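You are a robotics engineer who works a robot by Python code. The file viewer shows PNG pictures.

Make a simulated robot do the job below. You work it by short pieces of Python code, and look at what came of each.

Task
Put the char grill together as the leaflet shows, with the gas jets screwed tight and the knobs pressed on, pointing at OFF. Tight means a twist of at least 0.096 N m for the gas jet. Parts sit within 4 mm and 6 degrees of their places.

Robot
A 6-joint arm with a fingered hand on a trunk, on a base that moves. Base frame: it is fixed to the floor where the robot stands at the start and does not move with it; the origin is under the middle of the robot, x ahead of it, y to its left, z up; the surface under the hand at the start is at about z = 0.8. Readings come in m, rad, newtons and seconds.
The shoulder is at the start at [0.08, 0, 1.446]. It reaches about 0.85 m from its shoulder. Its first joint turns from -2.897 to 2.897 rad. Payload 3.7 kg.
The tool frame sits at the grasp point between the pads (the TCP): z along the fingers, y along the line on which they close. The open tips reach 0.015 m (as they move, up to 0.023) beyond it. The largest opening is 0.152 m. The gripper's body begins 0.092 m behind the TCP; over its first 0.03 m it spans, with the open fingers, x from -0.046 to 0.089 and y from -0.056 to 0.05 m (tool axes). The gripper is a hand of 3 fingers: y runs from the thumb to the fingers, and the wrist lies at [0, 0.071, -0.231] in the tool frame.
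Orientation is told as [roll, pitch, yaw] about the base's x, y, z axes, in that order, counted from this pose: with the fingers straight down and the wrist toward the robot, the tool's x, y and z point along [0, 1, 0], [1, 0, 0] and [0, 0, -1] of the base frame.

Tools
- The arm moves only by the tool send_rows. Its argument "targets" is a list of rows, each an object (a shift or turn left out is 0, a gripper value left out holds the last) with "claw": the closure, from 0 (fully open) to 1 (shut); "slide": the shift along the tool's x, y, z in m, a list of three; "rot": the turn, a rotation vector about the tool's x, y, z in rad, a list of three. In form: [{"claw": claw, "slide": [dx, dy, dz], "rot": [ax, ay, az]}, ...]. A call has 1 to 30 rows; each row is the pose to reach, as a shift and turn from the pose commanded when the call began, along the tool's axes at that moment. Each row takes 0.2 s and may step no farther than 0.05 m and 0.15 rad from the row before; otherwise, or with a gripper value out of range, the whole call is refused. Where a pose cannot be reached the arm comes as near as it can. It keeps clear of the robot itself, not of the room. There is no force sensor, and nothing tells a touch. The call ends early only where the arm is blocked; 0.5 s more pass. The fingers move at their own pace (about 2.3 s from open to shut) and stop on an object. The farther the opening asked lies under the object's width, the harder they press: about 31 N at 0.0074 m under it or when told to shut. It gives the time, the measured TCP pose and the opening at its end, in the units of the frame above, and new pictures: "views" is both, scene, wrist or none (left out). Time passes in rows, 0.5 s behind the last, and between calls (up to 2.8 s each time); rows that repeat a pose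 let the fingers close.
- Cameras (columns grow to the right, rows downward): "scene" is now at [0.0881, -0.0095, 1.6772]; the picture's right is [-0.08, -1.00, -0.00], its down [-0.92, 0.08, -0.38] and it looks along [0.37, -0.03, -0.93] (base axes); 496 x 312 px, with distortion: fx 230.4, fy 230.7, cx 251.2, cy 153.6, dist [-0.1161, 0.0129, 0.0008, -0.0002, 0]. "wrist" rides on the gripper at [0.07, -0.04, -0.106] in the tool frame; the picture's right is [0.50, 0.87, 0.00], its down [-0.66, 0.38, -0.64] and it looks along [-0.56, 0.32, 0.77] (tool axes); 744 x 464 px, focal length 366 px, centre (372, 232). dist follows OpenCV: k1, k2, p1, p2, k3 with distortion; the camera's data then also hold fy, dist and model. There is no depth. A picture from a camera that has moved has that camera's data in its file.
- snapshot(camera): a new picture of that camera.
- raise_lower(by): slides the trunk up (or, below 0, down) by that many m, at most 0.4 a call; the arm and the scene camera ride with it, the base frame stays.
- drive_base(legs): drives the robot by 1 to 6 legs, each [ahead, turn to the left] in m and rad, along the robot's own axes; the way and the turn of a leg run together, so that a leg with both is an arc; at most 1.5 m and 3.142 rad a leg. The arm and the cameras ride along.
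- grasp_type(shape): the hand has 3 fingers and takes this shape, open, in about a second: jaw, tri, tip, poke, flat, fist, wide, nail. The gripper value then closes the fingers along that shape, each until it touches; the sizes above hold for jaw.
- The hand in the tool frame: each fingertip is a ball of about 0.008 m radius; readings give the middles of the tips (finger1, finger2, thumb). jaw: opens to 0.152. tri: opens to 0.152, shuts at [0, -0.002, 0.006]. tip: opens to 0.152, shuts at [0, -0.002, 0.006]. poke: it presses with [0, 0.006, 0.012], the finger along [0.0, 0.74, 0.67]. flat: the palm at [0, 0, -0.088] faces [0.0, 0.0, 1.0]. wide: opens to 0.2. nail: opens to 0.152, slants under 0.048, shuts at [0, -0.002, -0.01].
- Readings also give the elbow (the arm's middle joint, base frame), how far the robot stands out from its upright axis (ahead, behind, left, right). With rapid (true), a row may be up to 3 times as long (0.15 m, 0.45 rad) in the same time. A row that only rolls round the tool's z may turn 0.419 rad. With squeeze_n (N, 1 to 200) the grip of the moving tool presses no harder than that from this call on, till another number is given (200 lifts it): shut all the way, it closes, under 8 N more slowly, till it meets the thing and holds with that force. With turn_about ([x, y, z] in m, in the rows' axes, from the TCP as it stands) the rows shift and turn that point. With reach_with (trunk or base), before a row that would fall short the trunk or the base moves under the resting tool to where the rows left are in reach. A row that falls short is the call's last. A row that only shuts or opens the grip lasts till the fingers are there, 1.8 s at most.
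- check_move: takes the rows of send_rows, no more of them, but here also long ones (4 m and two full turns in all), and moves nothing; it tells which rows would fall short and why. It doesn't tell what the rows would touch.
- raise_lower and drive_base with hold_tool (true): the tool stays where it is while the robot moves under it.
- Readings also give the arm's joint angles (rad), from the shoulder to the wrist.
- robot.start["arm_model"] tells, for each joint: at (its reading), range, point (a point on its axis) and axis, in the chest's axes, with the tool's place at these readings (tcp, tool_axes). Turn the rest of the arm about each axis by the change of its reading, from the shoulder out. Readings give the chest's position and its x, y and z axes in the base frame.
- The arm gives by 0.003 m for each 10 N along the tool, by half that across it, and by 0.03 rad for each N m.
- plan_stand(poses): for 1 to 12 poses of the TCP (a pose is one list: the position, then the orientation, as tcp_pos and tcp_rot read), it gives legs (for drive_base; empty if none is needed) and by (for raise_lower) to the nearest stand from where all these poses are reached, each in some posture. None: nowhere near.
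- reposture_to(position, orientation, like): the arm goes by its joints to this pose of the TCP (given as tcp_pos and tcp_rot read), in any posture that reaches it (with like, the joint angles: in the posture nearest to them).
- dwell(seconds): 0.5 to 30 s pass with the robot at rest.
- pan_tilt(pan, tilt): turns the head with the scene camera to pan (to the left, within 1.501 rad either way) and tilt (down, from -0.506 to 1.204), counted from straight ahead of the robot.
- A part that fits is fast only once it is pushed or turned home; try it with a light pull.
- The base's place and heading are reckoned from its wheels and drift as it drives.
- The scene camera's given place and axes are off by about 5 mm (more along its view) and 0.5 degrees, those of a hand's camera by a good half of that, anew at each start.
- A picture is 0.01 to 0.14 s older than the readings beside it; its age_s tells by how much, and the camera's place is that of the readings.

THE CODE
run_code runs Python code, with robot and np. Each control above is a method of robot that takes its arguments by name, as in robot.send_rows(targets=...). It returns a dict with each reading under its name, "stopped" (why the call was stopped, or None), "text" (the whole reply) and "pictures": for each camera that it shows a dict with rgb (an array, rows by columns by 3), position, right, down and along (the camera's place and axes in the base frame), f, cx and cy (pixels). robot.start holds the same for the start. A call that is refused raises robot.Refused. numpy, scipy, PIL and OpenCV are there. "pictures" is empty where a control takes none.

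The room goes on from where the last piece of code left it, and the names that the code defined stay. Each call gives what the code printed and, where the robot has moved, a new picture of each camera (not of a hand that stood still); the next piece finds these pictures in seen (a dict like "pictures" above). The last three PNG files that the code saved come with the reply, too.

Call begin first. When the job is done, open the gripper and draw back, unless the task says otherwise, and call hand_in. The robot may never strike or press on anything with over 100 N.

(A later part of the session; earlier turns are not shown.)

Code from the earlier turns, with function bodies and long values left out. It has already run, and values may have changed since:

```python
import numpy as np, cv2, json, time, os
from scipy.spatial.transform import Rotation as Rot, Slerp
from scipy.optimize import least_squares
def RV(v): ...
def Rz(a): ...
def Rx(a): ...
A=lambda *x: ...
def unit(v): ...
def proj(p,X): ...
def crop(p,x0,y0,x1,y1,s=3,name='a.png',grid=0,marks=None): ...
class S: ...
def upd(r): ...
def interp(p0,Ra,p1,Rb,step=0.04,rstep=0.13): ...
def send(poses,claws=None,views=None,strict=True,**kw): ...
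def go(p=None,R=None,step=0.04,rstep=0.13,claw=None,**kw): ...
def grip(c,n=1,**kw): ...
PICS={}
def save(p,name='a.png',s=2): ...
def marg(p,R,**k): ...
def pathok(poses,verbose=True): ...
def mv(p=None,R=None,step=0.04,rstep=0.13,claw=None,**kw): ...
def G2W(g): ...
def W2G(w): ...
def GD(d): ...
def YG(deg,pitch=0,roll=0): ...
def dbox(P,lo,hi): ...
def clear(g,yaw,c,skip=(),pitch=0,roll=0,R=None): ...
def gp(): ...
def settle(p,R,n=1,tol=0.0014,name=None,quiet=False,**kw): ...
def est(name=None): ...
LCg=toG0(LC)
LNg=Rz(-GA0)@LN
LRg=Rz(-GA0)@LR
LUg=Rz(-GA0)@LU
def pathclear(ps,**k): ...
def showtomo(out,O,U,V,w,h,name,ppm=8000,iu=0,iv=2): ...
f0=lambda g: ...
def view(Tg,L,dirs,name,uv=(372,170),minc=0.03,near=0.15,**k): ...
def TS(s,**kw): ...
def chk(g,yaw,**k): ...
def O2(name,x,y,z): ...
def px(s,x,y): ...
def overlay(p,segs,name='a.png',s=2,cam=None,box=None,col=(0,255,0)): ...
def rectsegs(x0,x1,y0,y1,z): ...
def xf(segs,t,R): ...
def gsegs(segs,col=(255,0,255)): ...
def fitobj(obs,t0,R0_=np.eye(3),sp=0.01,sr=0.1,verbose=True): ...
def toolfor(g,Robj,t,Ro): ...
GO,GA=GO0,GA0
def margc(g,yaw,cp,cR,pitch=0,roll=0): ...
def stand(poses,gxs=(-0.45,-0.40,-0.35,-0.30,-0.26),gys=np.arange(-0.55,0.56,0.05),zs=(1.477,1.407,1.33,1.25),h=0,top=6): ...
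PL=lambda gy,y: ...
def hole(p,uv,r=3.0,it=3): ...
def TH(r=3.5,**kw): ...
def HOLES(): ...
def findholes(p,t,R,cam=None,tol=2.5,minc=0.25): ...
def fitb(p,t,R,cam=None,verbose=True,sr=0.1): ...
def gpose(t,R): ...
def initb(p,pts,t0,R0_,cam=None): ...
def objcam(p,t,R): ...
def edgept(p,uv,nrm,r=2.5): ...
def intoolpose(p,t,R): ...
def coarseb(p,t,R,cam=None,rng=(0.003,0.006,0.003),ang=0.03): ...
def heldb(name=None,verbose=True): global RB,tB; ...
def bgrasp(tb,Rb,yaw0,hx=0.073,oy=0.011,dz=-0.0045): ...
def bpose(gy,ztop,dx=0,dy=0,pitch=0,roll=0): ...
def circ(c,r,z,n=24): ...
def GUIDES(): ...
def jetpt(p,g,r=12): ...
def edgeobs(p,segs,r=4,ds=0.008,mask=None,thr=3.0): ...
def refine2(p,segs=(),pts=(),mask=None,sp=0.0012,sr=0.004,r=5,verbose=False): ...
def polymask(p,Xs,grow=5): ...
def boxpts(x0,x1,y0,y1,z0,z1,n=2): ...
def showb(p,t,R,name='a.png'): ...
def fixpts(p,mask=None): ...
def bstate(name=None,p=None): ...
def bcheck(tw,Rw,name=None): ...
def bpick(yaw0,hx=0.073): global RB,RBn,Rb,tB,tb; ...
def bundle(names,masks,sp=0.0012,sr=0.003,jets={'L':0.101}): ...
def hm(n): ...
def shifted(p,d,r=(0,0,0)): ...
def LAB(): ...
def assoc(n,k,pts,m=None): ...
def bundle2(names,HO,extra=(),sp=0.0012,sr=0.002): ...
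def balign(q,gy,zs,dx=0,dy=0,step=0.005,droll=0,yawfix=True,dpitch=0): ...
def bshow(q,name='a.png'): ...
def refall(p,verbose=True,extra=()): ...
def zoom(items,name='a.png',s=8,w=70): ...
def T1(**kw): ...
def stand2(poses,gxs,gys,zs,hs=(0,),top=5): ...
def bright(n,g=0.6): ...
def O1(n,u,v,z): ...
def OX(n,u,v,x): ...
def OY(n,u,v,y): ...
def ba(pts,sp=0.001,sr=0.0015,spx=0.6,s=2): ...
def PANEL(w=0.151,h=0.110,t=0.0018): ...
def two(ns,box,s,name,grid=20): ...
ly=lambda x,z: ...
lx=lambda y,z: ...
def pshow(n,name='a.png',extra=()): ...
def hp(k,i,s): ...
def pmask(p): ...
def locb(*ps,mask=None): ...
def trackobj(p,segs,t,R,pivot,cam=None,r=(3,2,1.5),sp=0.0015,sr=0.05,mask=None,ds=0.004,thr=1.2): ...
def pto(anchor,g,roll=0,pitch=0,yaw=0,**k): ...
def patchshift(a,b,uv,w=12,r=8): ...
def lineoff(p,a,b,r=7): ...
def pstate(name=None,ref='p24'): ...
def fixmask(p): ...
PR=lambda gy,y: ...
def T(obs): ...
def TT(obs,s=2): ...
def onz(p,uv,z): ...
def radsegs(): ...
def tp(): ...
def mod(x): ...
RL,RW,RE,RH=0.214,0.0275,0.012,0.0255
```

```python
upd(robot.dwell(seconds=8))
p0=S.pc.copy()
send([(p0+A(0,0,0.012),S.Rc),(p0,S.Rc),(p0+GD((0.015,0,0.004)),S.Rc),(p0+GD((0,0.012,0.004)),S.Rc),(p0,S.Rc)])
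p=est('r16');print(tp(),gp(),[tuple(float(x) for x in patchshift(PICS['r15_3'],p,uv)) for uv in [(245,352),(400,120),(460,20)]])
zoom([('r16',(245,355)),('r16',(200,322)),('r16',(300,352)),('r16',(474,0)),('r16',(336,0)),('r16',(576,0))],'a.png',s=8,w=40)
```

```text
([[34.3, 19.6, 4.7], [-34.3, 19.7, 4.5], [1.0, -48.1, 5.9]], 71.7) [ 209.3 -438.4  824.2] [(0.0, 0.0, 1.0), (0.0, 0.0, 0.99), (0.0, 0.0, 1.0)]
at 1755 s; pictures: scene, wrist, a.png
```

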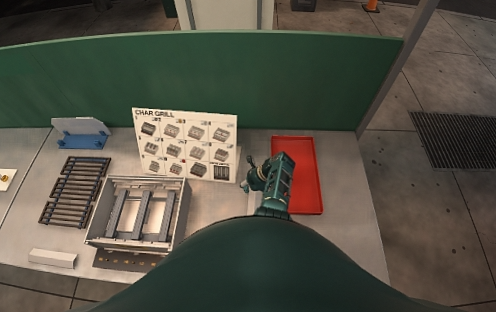

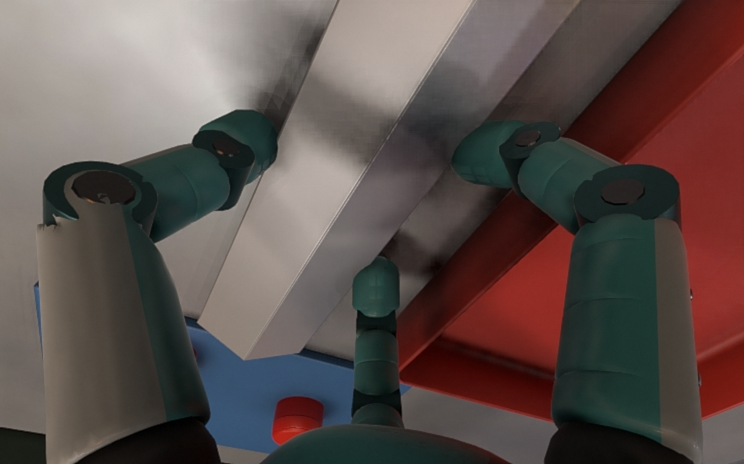

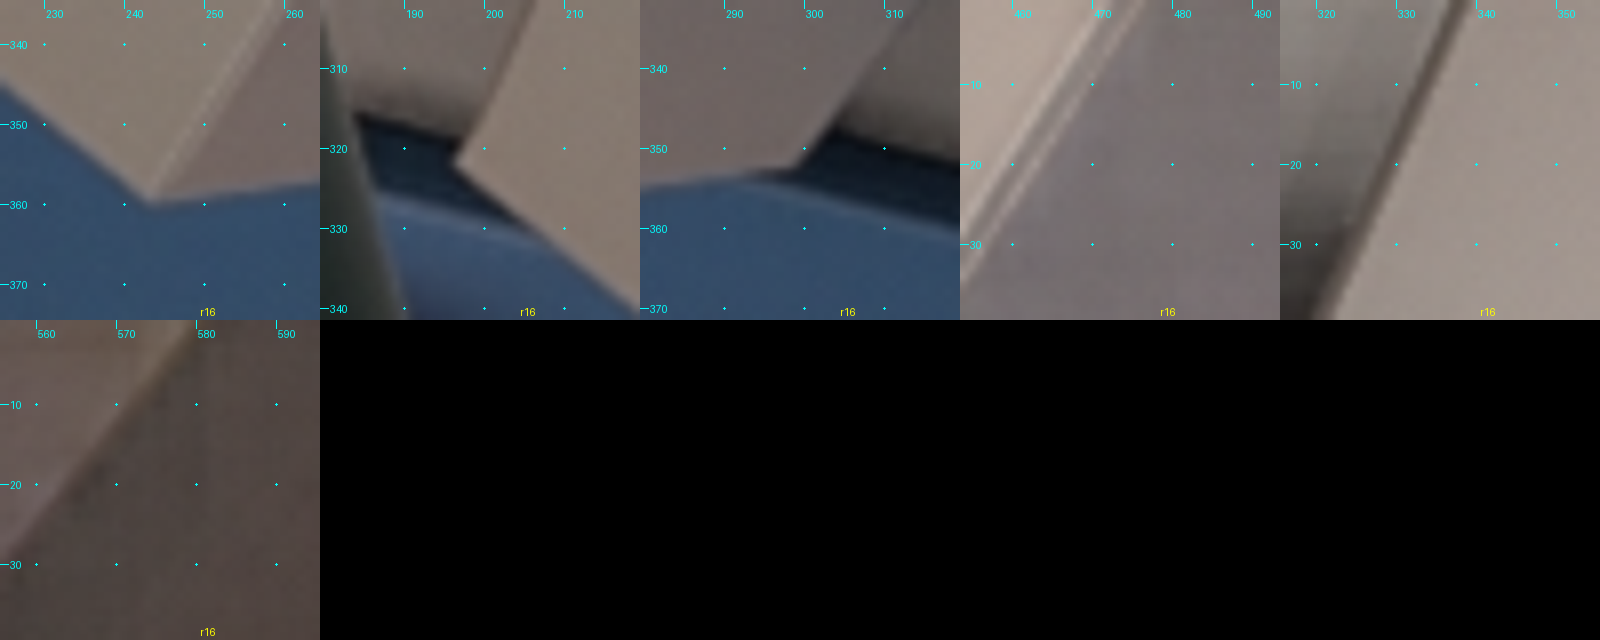

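```python
def ptline(a,b,u):
    d=unit(b-a);return (u-a)[0]*d[1]-(u-a)[1]*d[0]
def radres(cam,t,R,F,W=None,H=None):
    W=RW if W is None else W;H=RH if H is None else H
    pr={'r':(0,H),'l':(W,RE),'m':(-W,RE),'lb':(W,0),'mb':(-W,0)}
    out=[]
    for k,e,uv in F:
        y,z=pr[k]
        if e==0:
            a,b=proj(cam,np.array([t+R@A(-0.05,y,z),t+R@A(0.05,y,z)]));out.append(ptline(a,b,A(uv)))
        else: out+=list(proj(cam,t+R@A(e*RL/2,y,z))-A(uv))
    return np.array(out)
F=[('r',-1,(242.7,360.3)),('l',-1,(195.8,322)),('m',-1,(299,352.6)),('r',0,(474.5,0)),('l',0,(339,0)),('m',0,(579,0))]
p=PICS['r14']
s=least_squares(lambda x:radres(p,G2W((x[0],x[1],0.8013)),Rz(GA+x[2]),F,x[3],x[4]),[0.21,-0.425,-0.05,RW,RH]);print(s.x,s.fun.round(1))
x=s.x;RW,RH=x[3],x[4]
tt=p['tR'].T@(G2W((x[0],x[1],0.8013))-p['tp']);tRo=p['tR'].T@Rz(GA+x[2])
print(tt,tRo)
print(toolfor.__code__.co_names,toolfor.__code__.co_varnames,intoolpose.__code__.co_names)
def tool4(g,Rg,t,Ro):
    Rw=Rz(GA)@Rg@Ro.T; return G2W(g)-Rw@t,Rw
for k in ('bM','bR','bL'): pass
for gy,sg in((0.101,1),(-0.101,-1)):
  for lean in(0,4,8,12):
    Rg=Rx(np.radians(sg*lean))
    # inner skirt bottom on ledge
    g=A(0.0777,gy,0.889+RW*np.sin(np.radians(lean)))
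    P,R=tool4(g,Rg,tt,tRo)
    print(gy,lean,W2G(P),[clear(W2G(P),0,c,R=R,skip=('bM','bR','bL')) for c in (0.55,0.46,0.42)],round(marg(P,R),2),round(marg(P+A(0,0,0.07),R),2))
```

```text
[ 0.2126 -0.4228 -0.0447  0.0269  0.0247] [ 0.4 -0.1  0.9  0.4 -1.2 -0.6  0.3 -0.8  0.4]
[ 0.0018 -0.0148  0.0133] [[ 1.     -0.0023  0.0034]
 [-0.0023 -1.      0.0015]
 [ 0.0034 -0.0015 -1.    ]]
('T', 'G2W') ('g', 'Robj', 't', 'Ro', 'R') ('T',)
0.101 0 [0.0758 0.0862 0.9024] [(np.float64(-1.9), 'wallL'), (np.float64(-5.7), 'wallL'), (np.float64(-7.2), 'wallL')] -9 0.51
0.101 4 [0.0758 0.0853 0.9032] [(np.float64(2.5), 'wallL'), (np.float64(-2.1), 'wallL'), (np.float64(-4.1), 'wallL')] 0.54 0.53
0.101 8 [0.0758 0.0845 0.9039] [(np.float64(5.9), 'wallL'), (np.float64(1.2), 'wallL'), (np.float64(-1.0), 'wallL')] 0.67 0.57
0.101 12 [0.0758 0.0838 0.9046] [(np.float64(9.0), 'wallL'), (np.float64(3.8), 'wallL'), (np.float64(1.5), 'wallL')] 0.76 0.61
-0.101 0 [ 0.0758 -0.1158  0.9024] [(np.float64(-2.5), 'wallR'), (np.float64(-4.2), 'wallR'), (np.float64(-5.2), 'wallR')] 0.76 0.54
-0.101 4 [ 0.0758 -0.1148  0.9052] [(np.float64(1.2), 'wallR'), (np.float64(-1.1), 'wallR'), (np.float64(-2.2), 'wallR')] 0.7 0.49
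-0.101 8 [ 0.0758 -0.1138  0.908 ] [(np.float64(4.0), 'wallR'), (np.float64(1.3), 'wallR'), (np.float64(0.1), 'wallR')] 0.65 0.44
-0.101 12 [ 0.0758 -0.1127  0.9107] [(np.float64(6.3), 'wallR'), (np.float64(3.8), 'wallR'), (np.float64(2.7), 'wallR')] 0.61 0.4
at 1755 s; pictures: none, as the robot has not moved
```

```python
def radtarget(gy,lean,dz=0,dx=0,dy=0,da=0):
    # lean>0: left side up
    Rg=Rz(np.radians(da))@Rx(np.radians(lean));s=-np.sign(lean) if lean else 0
    piv=A(0,s*RW,0)
    g=A(0.0777+dx,gy+dy,0.889+dz)+piv-Rg@piv
    return tool4(g,Rg,tt,tRo)
go(S.pc+A(0,0,0.08),step=0.015)
mv(G2W((0.09,-0.41,0.99)),step=0.025)
P,R=radtarget(-0.101,0,dz=0.085)
mv(P,R,step=0.025,rstep=0.08)
p=est('r17');print(tp(),[tuple(float(x) for x in patchshift(PICS['r16'],p,uv)) for uv in [(400,120),(460,20)]])
P,R=radtarget(-0.101,-9,dz=0.045)
print(W2G(P),clear(W2G(P),0,0.55,R=R))
p=settle(P,R,name='r18',step=0.015,rstep=0.05)
def ledgesegs():
    s=[]
    for x,z in((-0.0218,0.889),(-0.0323,0.898),(-0.0323,0.917),(0.1775,0.889),(0.1875,0.898)): s.append((A(x,-0.15,z),A(x,0.15,z)))
    for gy in(-0.101,0,0.101):
        for d in(-0.03,0.03):
            s.append((A(-0.0323,gy+d,0.899),A(-0.0218,gy+d,0.899)));s.append((A(-0.0218,gy+d,0.889),A(-0.0218,gy+d,0.899)))
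            s.append((A(0.1775,gy+d,0.899),A(0.1875,gy+d,0.899)));s.append((A(0.1775,gy+d,0.889),A(0.1775,gy+d,0.899)))
    for y in(-0.1523,0.1523): s.append((A(-0.05,y,0.9345),A(0.2,y,0.9345)))
    return s
overlay(p,gsegs(ledgesegs())+xf(radsegs(),p['tp']+p['tR']@tt,p['tR']@tRo),'a.png',2)
```

```text
path fails at 4 [ 0.5823 -0.4959  0.9761] [ 0.      0.     -1.3833] None [ 0.2545  0.1024  0.      1.8484  0.7595 -1.9646  1.702 ]
Traceback (most recent call last):
  File "code246", line 8, in <module>
    mv(G2W((0.09,-0.41,0.99)),step=0.025)
    ~~^^^^^^^^^^^^^^^^^^^^^^^^^^^^^^^^^^^
Stop: path not feasible
at 1756 s; pictures: scene, wrist
```

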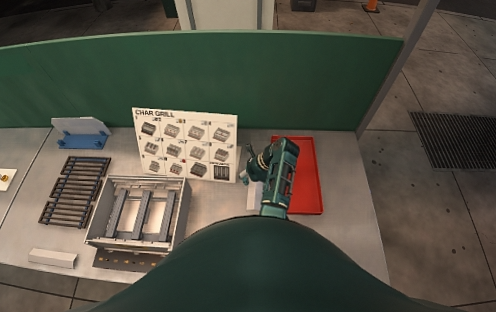

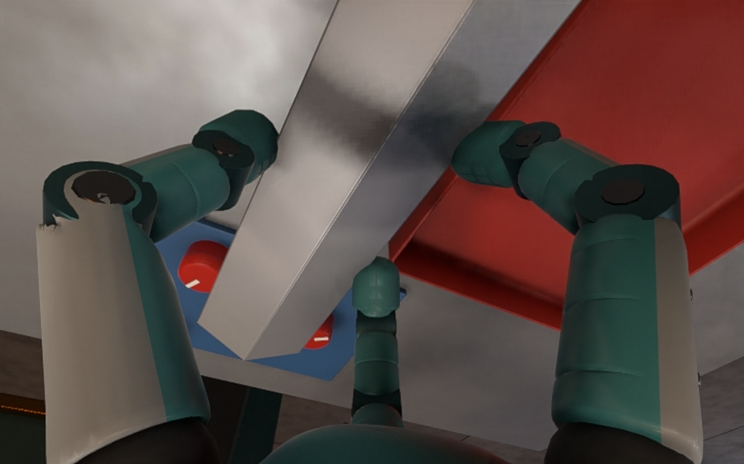

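```python
def radpts(P,R):
    X=np.array([[x,y,z] for x in np.linspace(-RL/2,RL/2,7) for y in(-RW,RW) for z in(0,RH)])
    return P+(tt+X@tRo.T)@R.T
def leafd(X):
    G=np.array([W2G(x) for x in X])-LCg
    return dbox(np.c_[G@LRg,G@LUg,G@LNg],(-0.215,-0.16,-0.1),(0.215,0.16,0.003)).min()
def route(ws,step=0.025,rstep=0.08,pts=None,p0=None):
    ps=[];a,Ra=(S.pc,S.Rc) if p0 is None else p0
    for P,R in ws:
        ps+=interp(a,Ra,P,R,step,rstep);a,Ra=P,R
    ok=pathok(ps)
    print('ok',ok,'n',len(ps),'marg',round(min(marg(P,R) for P,R in ps),2),'env',pathclear(ps,skip=('r3','redtray','table')) if ok else None, 'leaf',None if pts is None else round(min(leafd(pts(P,R)) for P,R in ps),3))
    return ps if ok else None
P,R=radtarget(-0.101,0,dz=0.085)
ps=route([(G2W((0.15,-0.41,0.97)),YG(-105)),(G2W((0.10,-0.28,0.99)),YG(-98)),(P,R)],pts=radpts)
```

```text
ok True n 17 marg 0.18 env (0.036, 'grill') leaf 0.052
at 1756 s; pictures: none, as the robot has not moved
```

```python
send(ps)
p=est('r17');print(tp(),[tuple(float(x) for x in patchshift(PICS['r16'],p,uv)) for uv in [(400,120),(460,20)]])
P,R=radtarget(-0.101,-9,dz=0.045)
print(W2G(P),clear(W2G(P),0,0.55,R=R))
p=settle(P,R,name='r18',step=0.015,rstep=0.05)
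def ledgesegs():
    s=[]
    for x,z in((-0.0218,0.889),(-0.0323,0.898),(-0.0323,0.917),(0.1775,0.889),(0.1875,0.898)): s.append((A(x,-0.15,z),A(x,0.15,z)))
    for gy in(-0.101,0,0.101):
        for d in(-0.03,0.03):
            s.append((A(-0.0323,gy+d,0.899),A(-0.0218,gy+d,0.899)));s.append((A(-0.0218,gy+d,0.889),A(-0.0218,gy+d,0.899)))
            s.append((A(0.1775,gy+d,0.899),A(0.1875,gy+d,0.899)));s.append((A(0.1775,gy+d,0.889),A(0.1775,gy+d,0.899)))
    for y in(-0.1523,0.1523): s.append((A(-0.05,y,0.9345),A(0.2,y,0.9345)))
    return s
overlay(p,gsegs(ledgesegs())+xf(radsegs(),p['tp']+p['tR']@tt,p['tR']@tRo),'a.png',2)
```

```text
([[34.3, 19.6, 4.7], [-33.7, 19.2, 4.8], [1.0, -48.1, 5.9]], 71.3) [(-5.0, 7.75, 0.96), (-2.0, 4.0, 0.99)]
[ 0.0758 -0.1132  0.9537] (np.float64(14.4), 'wallR')
settle 1 err mm [-0.   0.8 -1.2] rot [-0.002 -0.003 -0.001]
at 1762 s; pictures: scene, wrist, a.png
```

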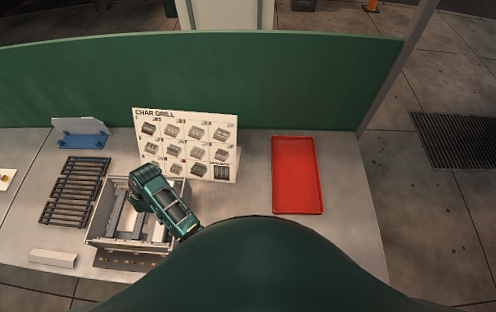

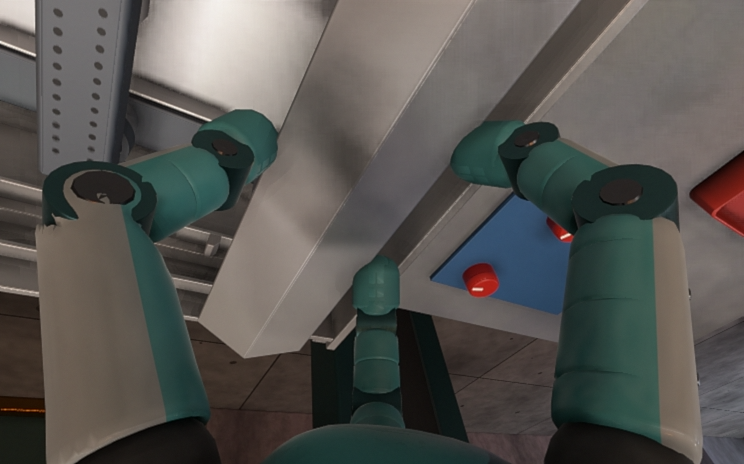

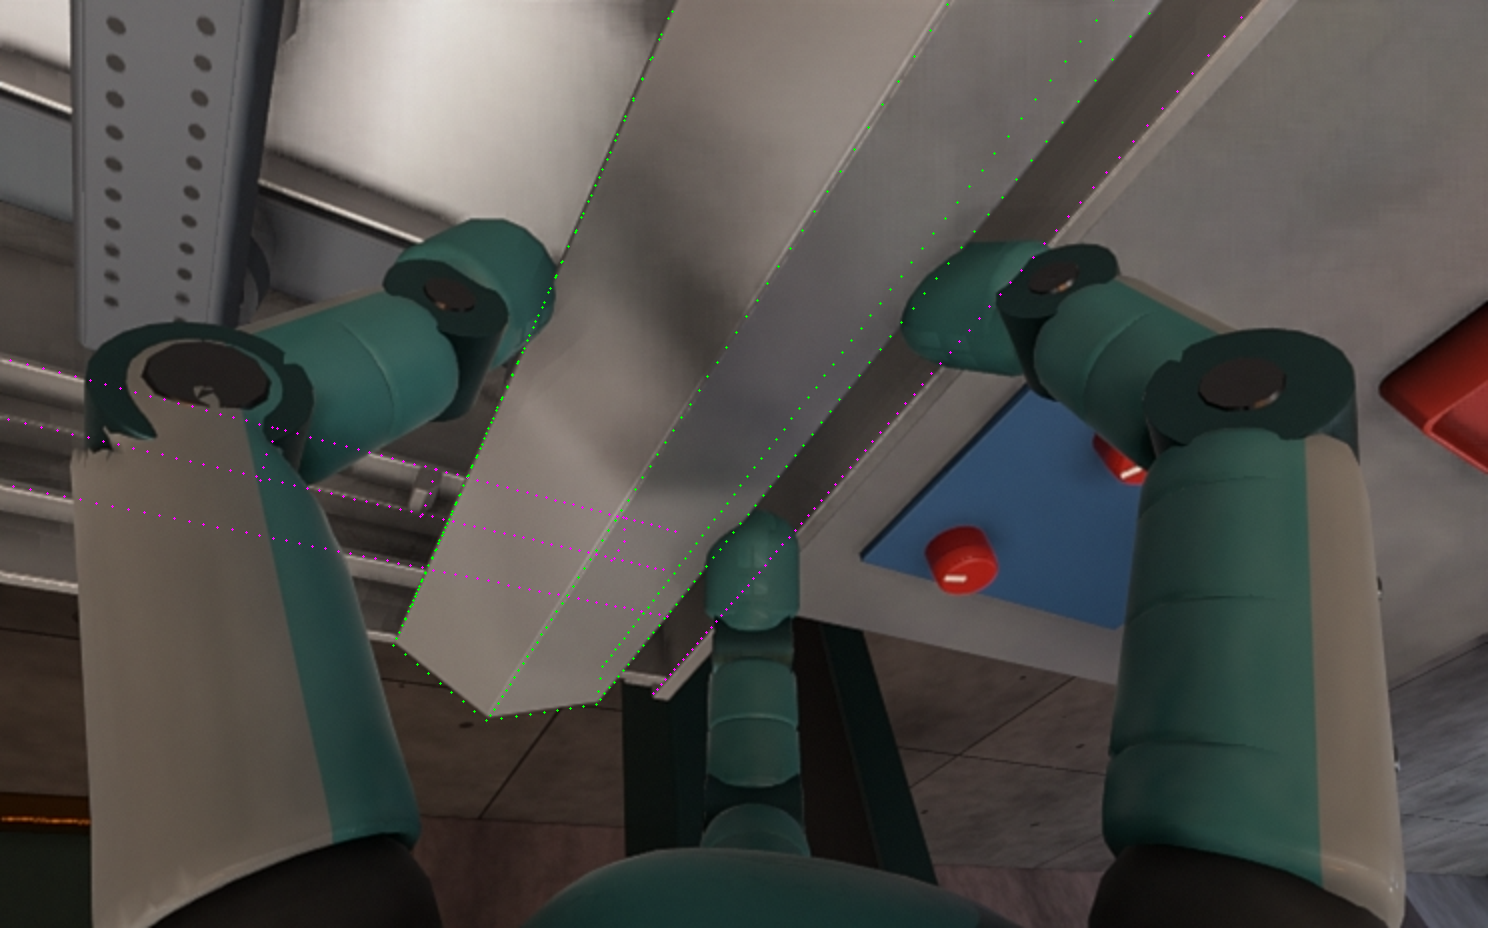

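```python
def radmask(p):
    m=polymask(p,radpts(p['tp'],p['tR']),8);return m
def radnow(p,name=None,extra=True):
    try:
        m=radmask(p)
        pts=fixpts(p,mask=m)
        q=refine2(p,pts=pts,verbose=True) if len(pts)>=5 else p
    except Exception as e:
        print('ref fail',e);q=p
    t=q['tp']+q['tR']@tt;R=q['tR']@tRo
    print('rad centre',(W2G(t)*1000).round(1),'rot deg',np.degrees(Rot.from_matrix(Rz(-GA)@R).as_rotvec()).round(1),'corners',[(W2G(t+R@A(x,y,0))*1000).round(1).tolist() for x in(-RL/2,RL/2) for y in(RW,-RW)])
    if name: overlay(q,gsegs(ledgesegs())+xf(radsegs(),t,R),name,2)
    return q
radnow(p)
P,R=radtarget(-0.101,-9,dz=0.014)
p=settle(P,R,name='r19',step=0.008)
q=radnow(p,'a.png');print(tp())
```

```text
refine2 (5, 0) [-0.4  0.4  0.4] [ 0.02  0.02 -0.05]
rad centre [ 77.3 -99.5 937.4] rot deg [-9.1 -0.1 -0.1] corners [[-29.6, -72.7, 932.9], [-29.7, -125.8, 941.4], [184.4, -73.2, 933.4], [184.3, -126.3, 941.9]]
settle 0 err mm [ 0.8  0.  -0.1] rot [-0.003 -0.002 -0.   ]
refine2 (6, 0) [-0.3  0.9  0.2] [ 0.01 -0.02 -0.08]
rad centre [ 78.2 -99.8 907.2] rot deg [-9.2 -0.1 -0.1] corners [[-28.7, -73.0, 902.8], [-28.8, -126.2, 911.3], [185.3, -73.4, 903.1], [185.2, -126.5, 911.7]]
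([[32.6, 19.3, 5.3], [-32.9, 19.5, 5.9], [1.0, -48.1, 5.9]], 71.0)
at 1764 s; pictures: scene, wrist, a.png
```

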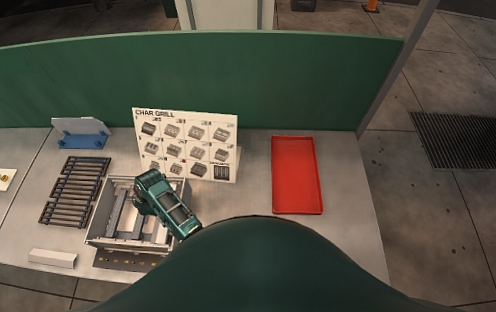

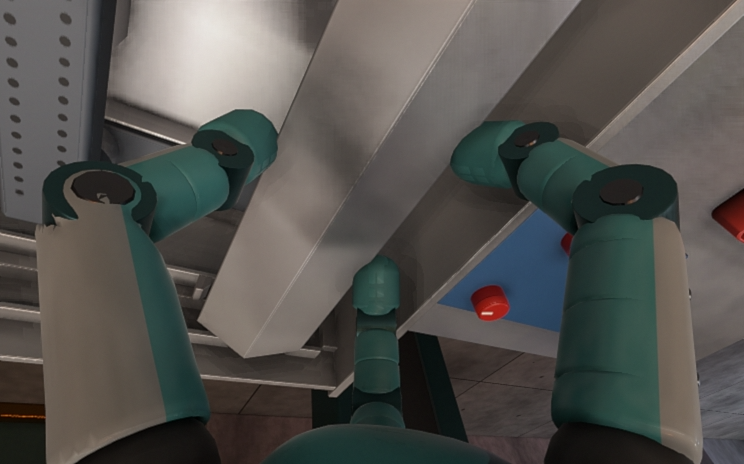

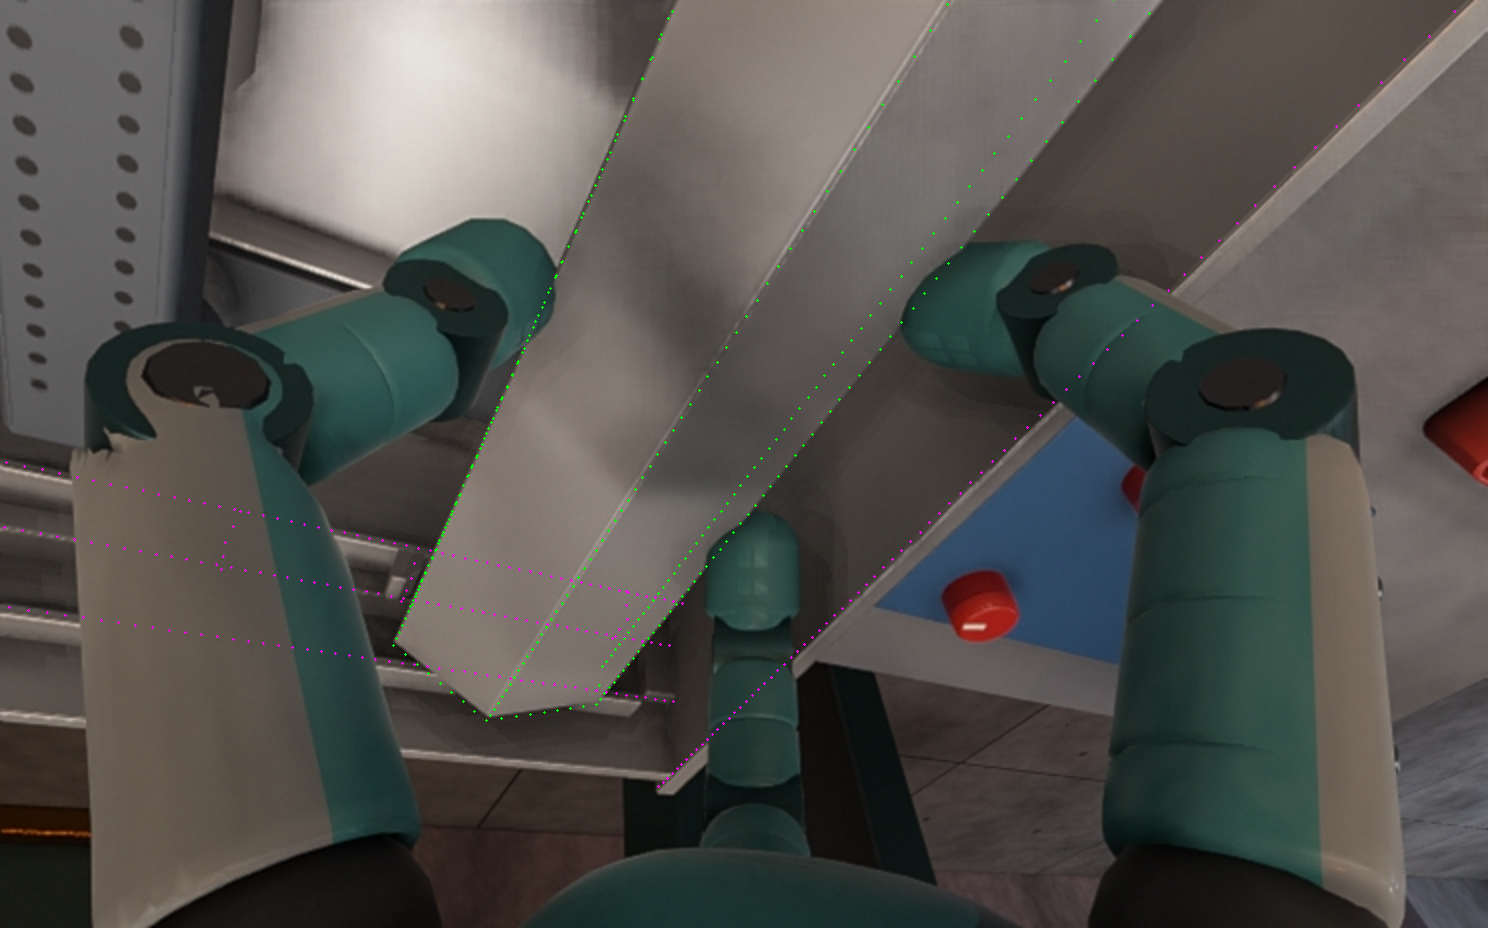

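```python
for dz in(0.007,0.003,0.0):
    P,R=radtarget(-0.101,-9,dz=dz,dy=-0.0007)
    go(P,R,step=0.004);n='r20_%d'%int(dz*1000);p=est(n);q=radnow(p)
    print(tp(),[tuple(float(x) for x in patchshift(PICS['r19'],p,uv)) for uv in [(250,340),(400,120),(460,20)]])
q=radnow(p,'a.png')
```

```text
refine2 (8, 0) [-0.5  0.5  1. ] [0.07 0.06 0.02]
rad centre [  77.8 -100.4  900.1] rot deg [-8.9 -0.  -0.1] corners [[-29.2, -73.6, 895.9], [-29.2, -126.8, 904.3], [184.8, -74.0, 896.0], [184.8, -127.1, 904.3]]
([[31.9, 19.1, 4.7], [-32.5, 19.5, 4.5], [1.0, -48.1, 5.9]], 71.2) [(-1.0, 6.75, 0.82), (2.0, -5.0, 0.96), (-2.0, -1.5, 0.95)]
refine2 (8, 0) [0.7 1.  0.4] [ 0.04  0.05 -0.08]
rad centre [  78.  -100.2  899.7] rot deg [-8.7 -0.2 -0.1] corners [[-28.9, -73.5, 895.2], [-29.0, -126.6, 903.3], [185.1, -73.8, 896.0], [185.0, -127.0, 904.2]]
([[30.3, 16.5, 5.0], [-31.0, 18.3, 5.0], [1.0, -48.1, 5.9]], 68.5) [(1.5, 7.25, 0.62), (5.0, -1.25, 0.89), (1.75, -6.0, 0.86)]
refine2 (8, 0) [0.7 0.9 0.4] [ 0.04  0.05 -0.09]
rad centre [  77.9 -100.2  899.4] rot deg [-8.7 -0.2 -0.1] corners [[-29.0, -73.5, 894.9], [-29.1, -126.6, 903.1], [185.0, -73.8, 895.7], [184.9, -127.0, 903.8]]
([[30.3, 16.5, 5.0], [-31.0, 18.3, 5.0], [1.0, -48.1, 5.9]], 68.7) [(1.25, 8.0, 0.63), (4.0, 1.0, 0.88), (-6.25, 7.75, 0.86)]
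refine2 (8, 0) [0.7 0.9 0.4] [ 0.04  0.05 -0.09]
rad centre [  77.9 -100.2  899.4] rot deg [-8.7 -0.2 -0.1] corners [[-29.0, -73.5, 894.9], [-29.1, -126.6, 903.1], [185.0, -73.8, 895.7], [184.9, -127.0, 903.8]]
at 1766 s; pictures: scene, wrist, a.png
```

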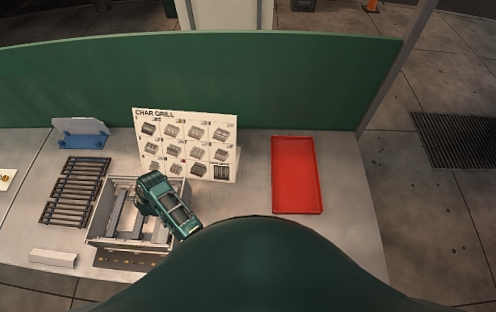

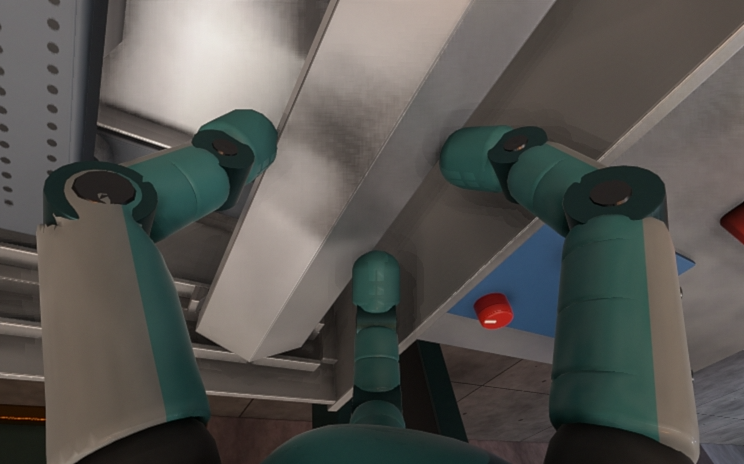

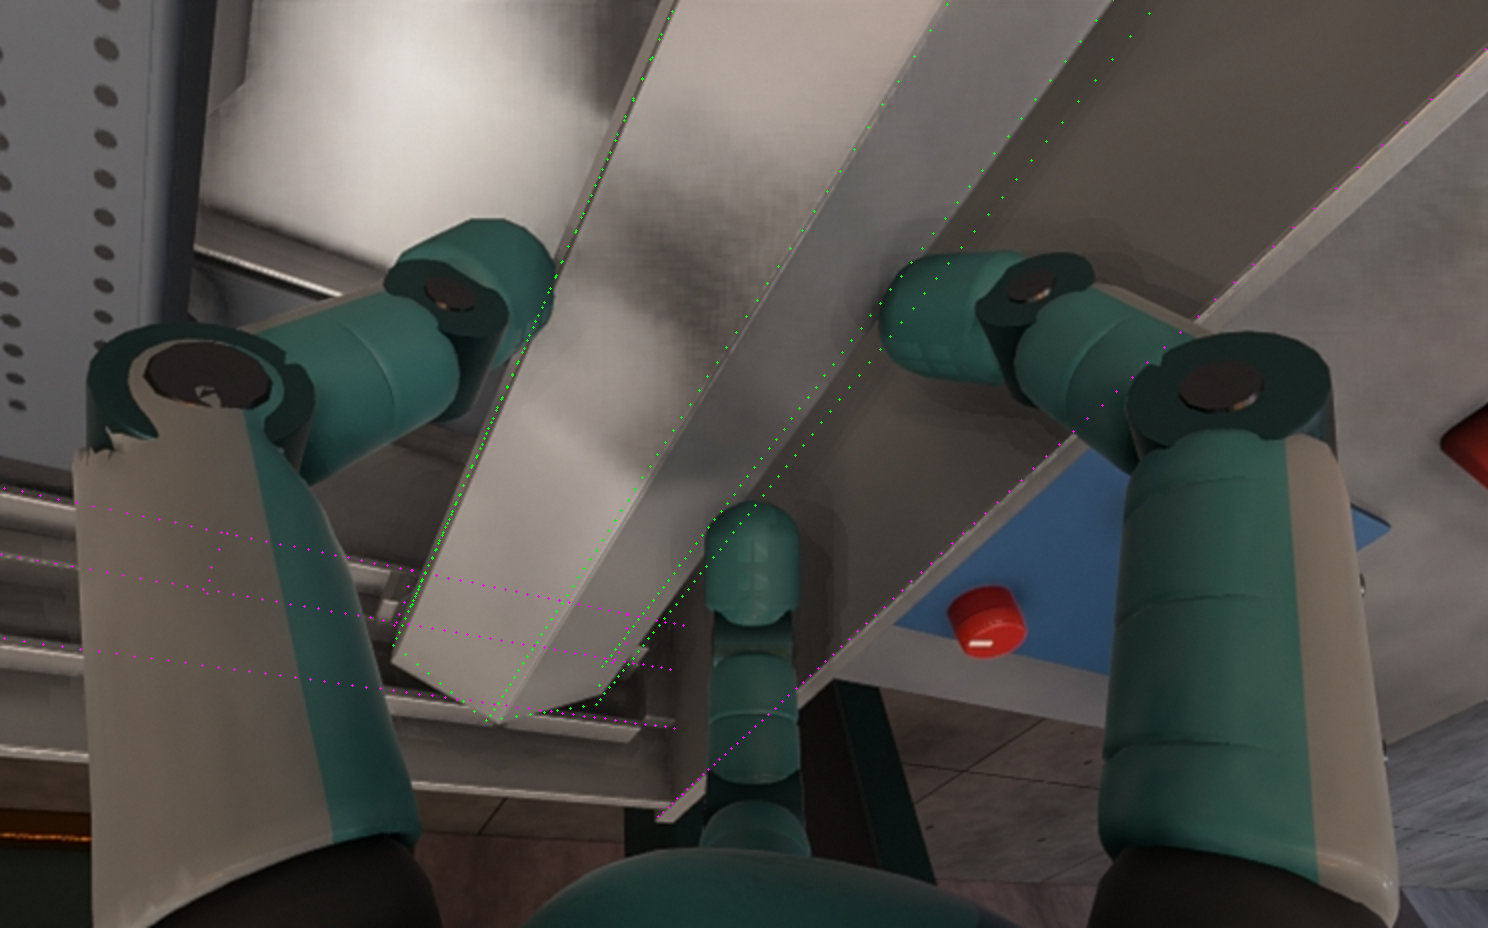

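```python
P,R=radtarget(-0.101,-9,dz=0.005,dy=-0.0007)
go(P,R,step=0.004);p=est('r21');q=radnow(p)
F=[('r',-1,(500,724)),('l',-1,(391,659)),('m',-1,(601,693)),('r',0,(948,0)),('l',0,(676,0)),('lb',0,(660,0)),('m',0,(1113,0))]
F=[(k,e,A(uv)/2-0.25) for k,e,uv in F]
def radfit(cam,F,t0,R0_,pri=None):
    def f(x):
        r=radres(cam,t0+GD(x[:3]),Rz(GA)@RV(x[3:])@Rz(-GA)@R0_,F)
        return np.r_[r,x[:3]/0.01,x[3:]/0.3]
    s=least_squares(f,np.zeros(6));x=s.x;t=t0+GD(x[:3]);R=Rz(GA)@RV(x[3:])@Rz(-GA)@R0_
    print('fit centre',(W2G(t)*1000).round(1),'rot',np.degrees(Rot.from_matrix(Rz(-GA)@R).as_rotvec()).round(1),'corners',[(W2G(t+R@A(x,y,0))*1000).round(1).tolist() for x in(-RL/2,RL/2) for y in(RW,-RW)],'res',s.fun[:-6].round(1))
    return t,R
q0=radnow(PICS['r20_0'])
t,R=radfit(q0,F,q0['tp']+q0['tR']@tt,q0['tR']@tRo)
bright('r21',0.7)
crop(PICS['r21b'],160,260,360,400,s=8,name='a.png',grid=20)
```

```text
refine2 (5, 0) [0.3 0.  0.7] [ 0.04  0.03 -0.1 ]
rad centre [  77.7 -100.1  900.1] rot deg [-8.8 -0.1 -0.1] corners [[-29.2, -73.4, 895.8], [-29.3, -126.6, 904.0], [184.8, -73.7, 896.1], [184.7, -126.9, 904.3]]
refine2 (8, 0) [0.7 0.9 0.4] [ 0.04  0.05 -0.09]
rad centre [  77.9 -100.2  899.4] rot deg [-8.7 -0.2 -0.1] corners [[-29.0, -73.5, 894.9], [-29.1, -126.6, 903.1], [185.0, -73.8, 895.7], [184.9, -127.0, 903.8]]
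fit centre [ 80.4 -98.6 896.7] rot [-0.2  2.2 -0.1] corners [[-26.5, -71.6, 900.7], [-26.6, -125.4, 900.9], [187.3, -71.9, 892.5], [187.2, -125.7, 892.7]] res [-0.7 -0.4  0.1  0.5  0.6 -0.2  0.1 -0.4  0.5 -0.1]
at 1766 s; pictures: scene, wrist, a.png
```

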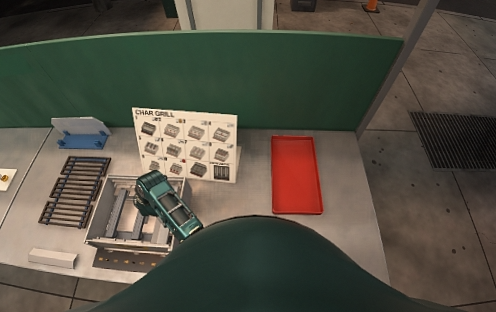

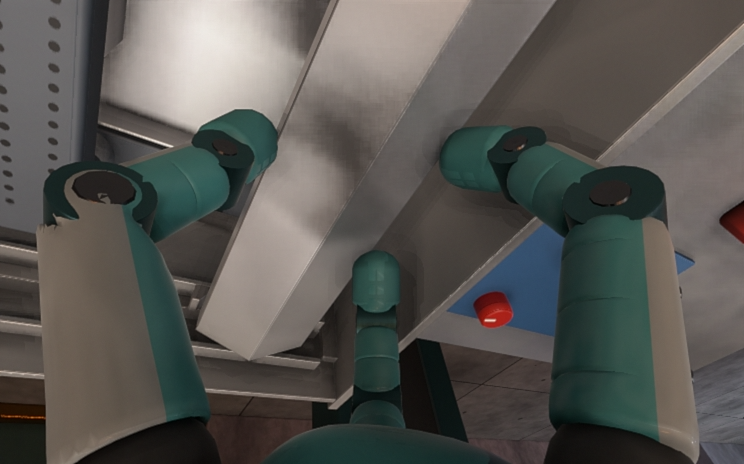

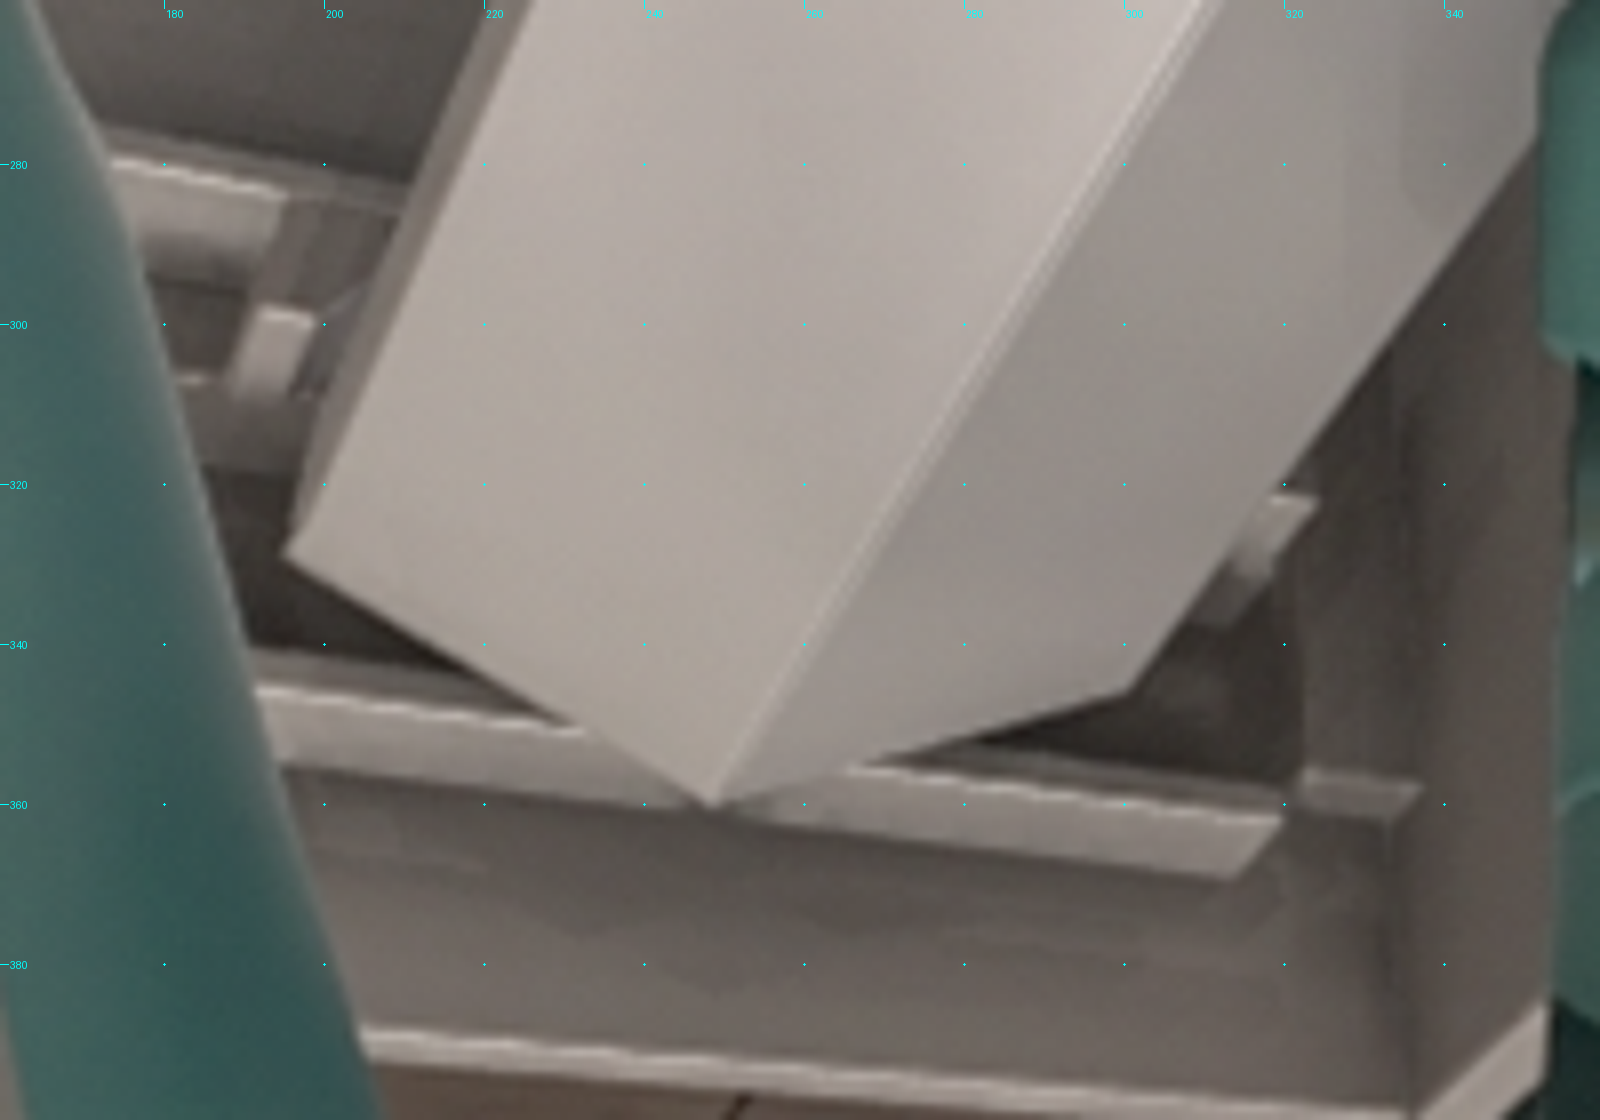

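```python
for i in range(2):
    go(S.pc+GD((0.002,0,0)));n='r22_%d'%i;p=est(n);q=radnow(p)
    print(tp(),[tuple(float(x) for x in patchshift(PICS['r21'],p,uv)) for uv in [(248,355),(200,328),(190,295),(320,365)]])
    if abs(patchshift(PICS['r21'],p,(200,328))[2])<0.85: break
bright(n,0.7)
crop(PICS[n+'b'],160,260,360,400,s=8,name='a.png',grid=20)
```

```text
refine2 (5, 0) [0.2 0.1 0.6] [ 0.02  0.02 -0.08]
rad centre [  78.  -100.1  900. ] rot deg [-8.8  0.  -0.1] corners [[-29.0, -73.4, 895.9], [-29.0, -126.6, 904.1], [185.0, -73.7, 895.8], [185.0, -126.9, 904.0]]
([[30.3, 16.5, 5.0], [-30.2, 17.8, 5.1], [1.0, -48.1, 5.9]], 68.4) [(0.25, 0.0, 1.0), (0.0, 0.0, 1.0), (0.0, 0.25, 0.99), (-0.25, 0.0, 1.0)]
refine2 (9, 0) [-0.4  0.5  0.2] [ 0.02  0.04 -0.09]
rad centre [  80.9 -100.7  898.5] rot deg [-9.1 -0.1 -0.1] corners [[-26.1, -73.9, 894.0], [-26.2, -127.1, 902.5], [187.9, -74.2, 894.5], [187.8, -127.4, 903.0]]
([[30.3, 16.5, 5.0], [-29.8, 16.9, 5.6], [1.0, -48.1, 5.9]], 68.1) [(2.75, -8.0, 0.78), (1.5, -4.0, 0.96), (-3.0, 6.5, 0.89), (-2.75, 5.0, 0.99)]
at 1767 s; pictures: scene, wrist, a.png
```

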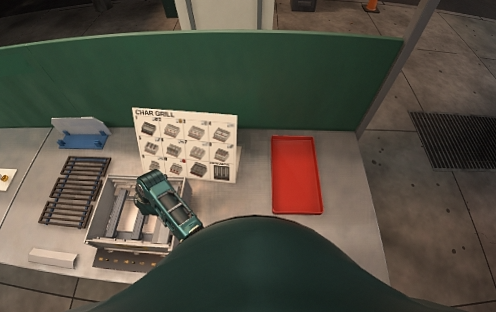

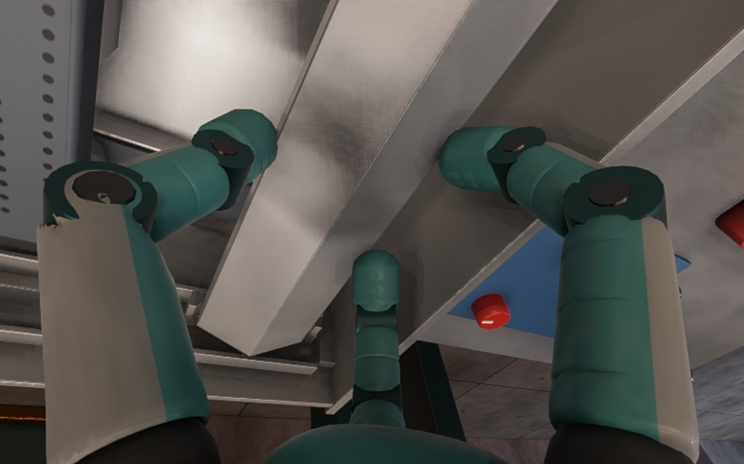

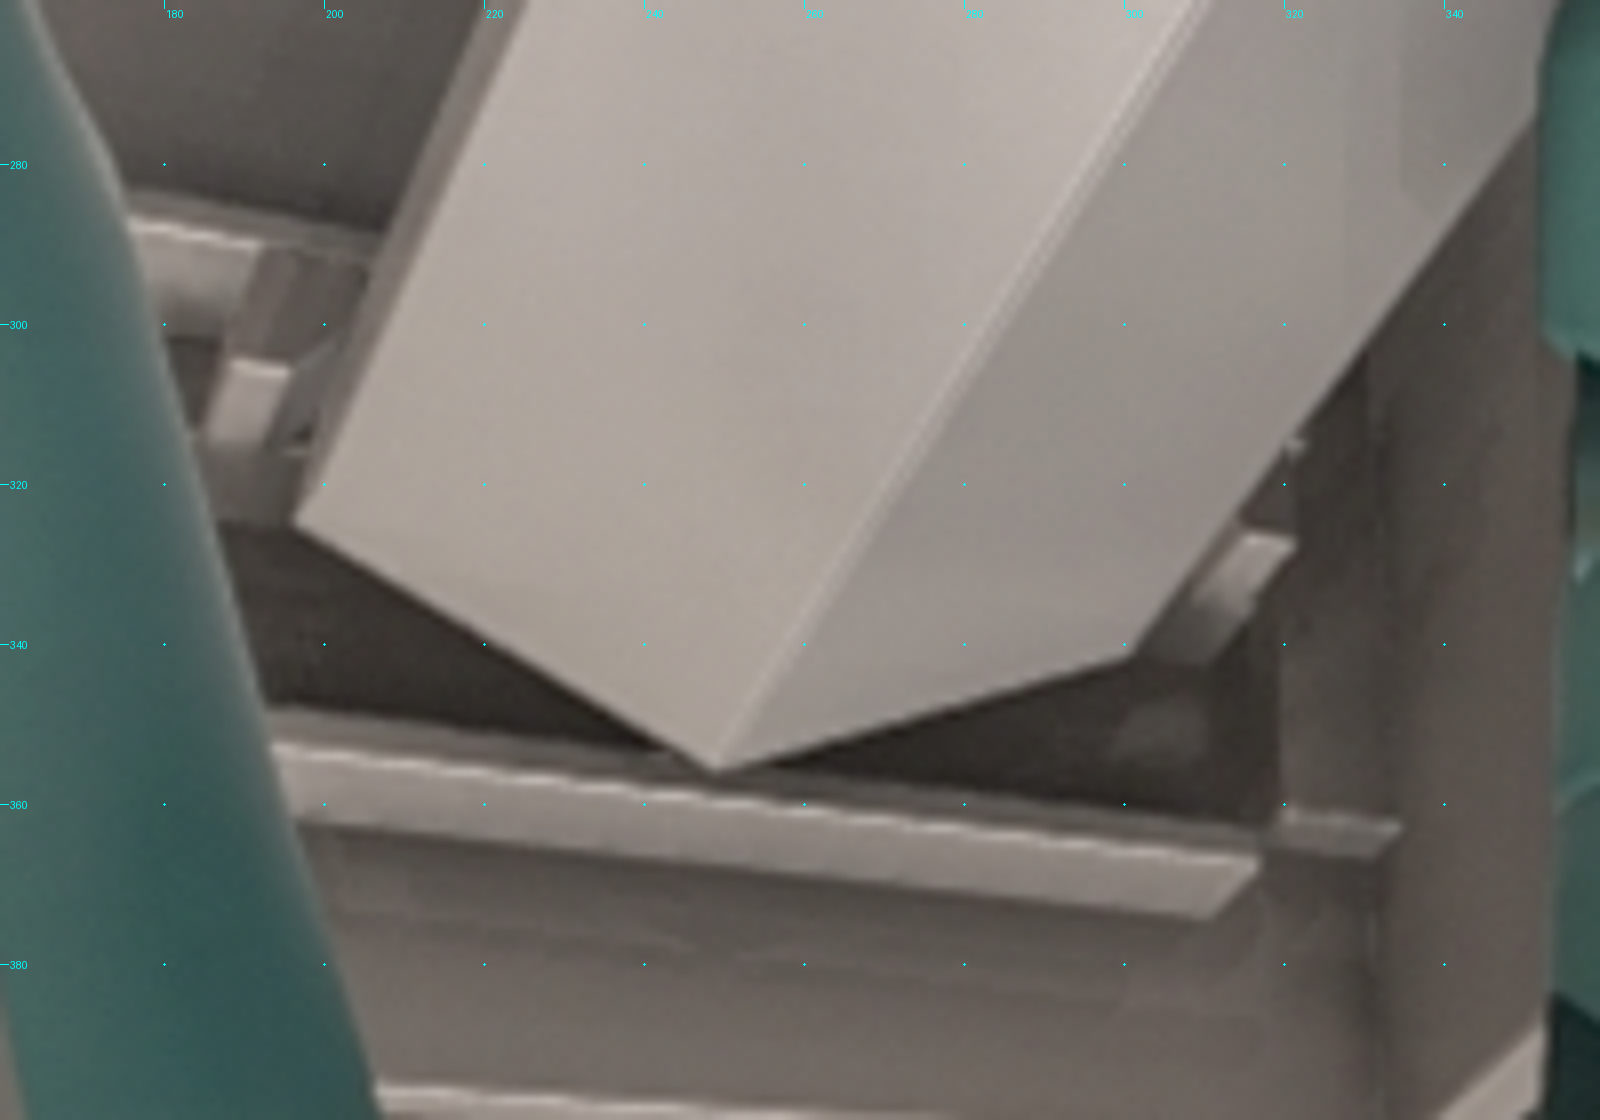

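```python
go(S.pc+A(0,0,-0.002))
p=est('r23');q=radnow(p)
grip(0.44,n=3,squeeze_n=10);print(tp())
p=est('r24')
go(S.pc-S.Rc[:,2]*0.03,step=0.008)
go(S.pc+A(0,0,0.05),step=0.02)
grip(0.15)
mv(G2W((0.10,-0.09,0.99)),YG(-115));p=est('r25')
two(['r23','r24'],(160,230,400,400),4,'a.png');save(p,'b.png',2)
```

```text
refine2 (9, 0) [-0.  1. -0.] [ 0.01  0.   -0.08]
rad centre [  80.8 -100.5  897.8] rot deg [-9.1 -0.3 -0.1] corners [[-26.1, -73.9, 892.9], [-26.2, -127.0, 901.5], [187.9, -74.1, 894.0], [187.8, -127.2, 902.6]]
([[43.6, 25.6, 6.0], [-44.4, 26.3, 5.5], [-0.4, -51.1, 6.4]], 85.2)
at 1774 s; pictures: scene, wrist, a.png, b.png
```

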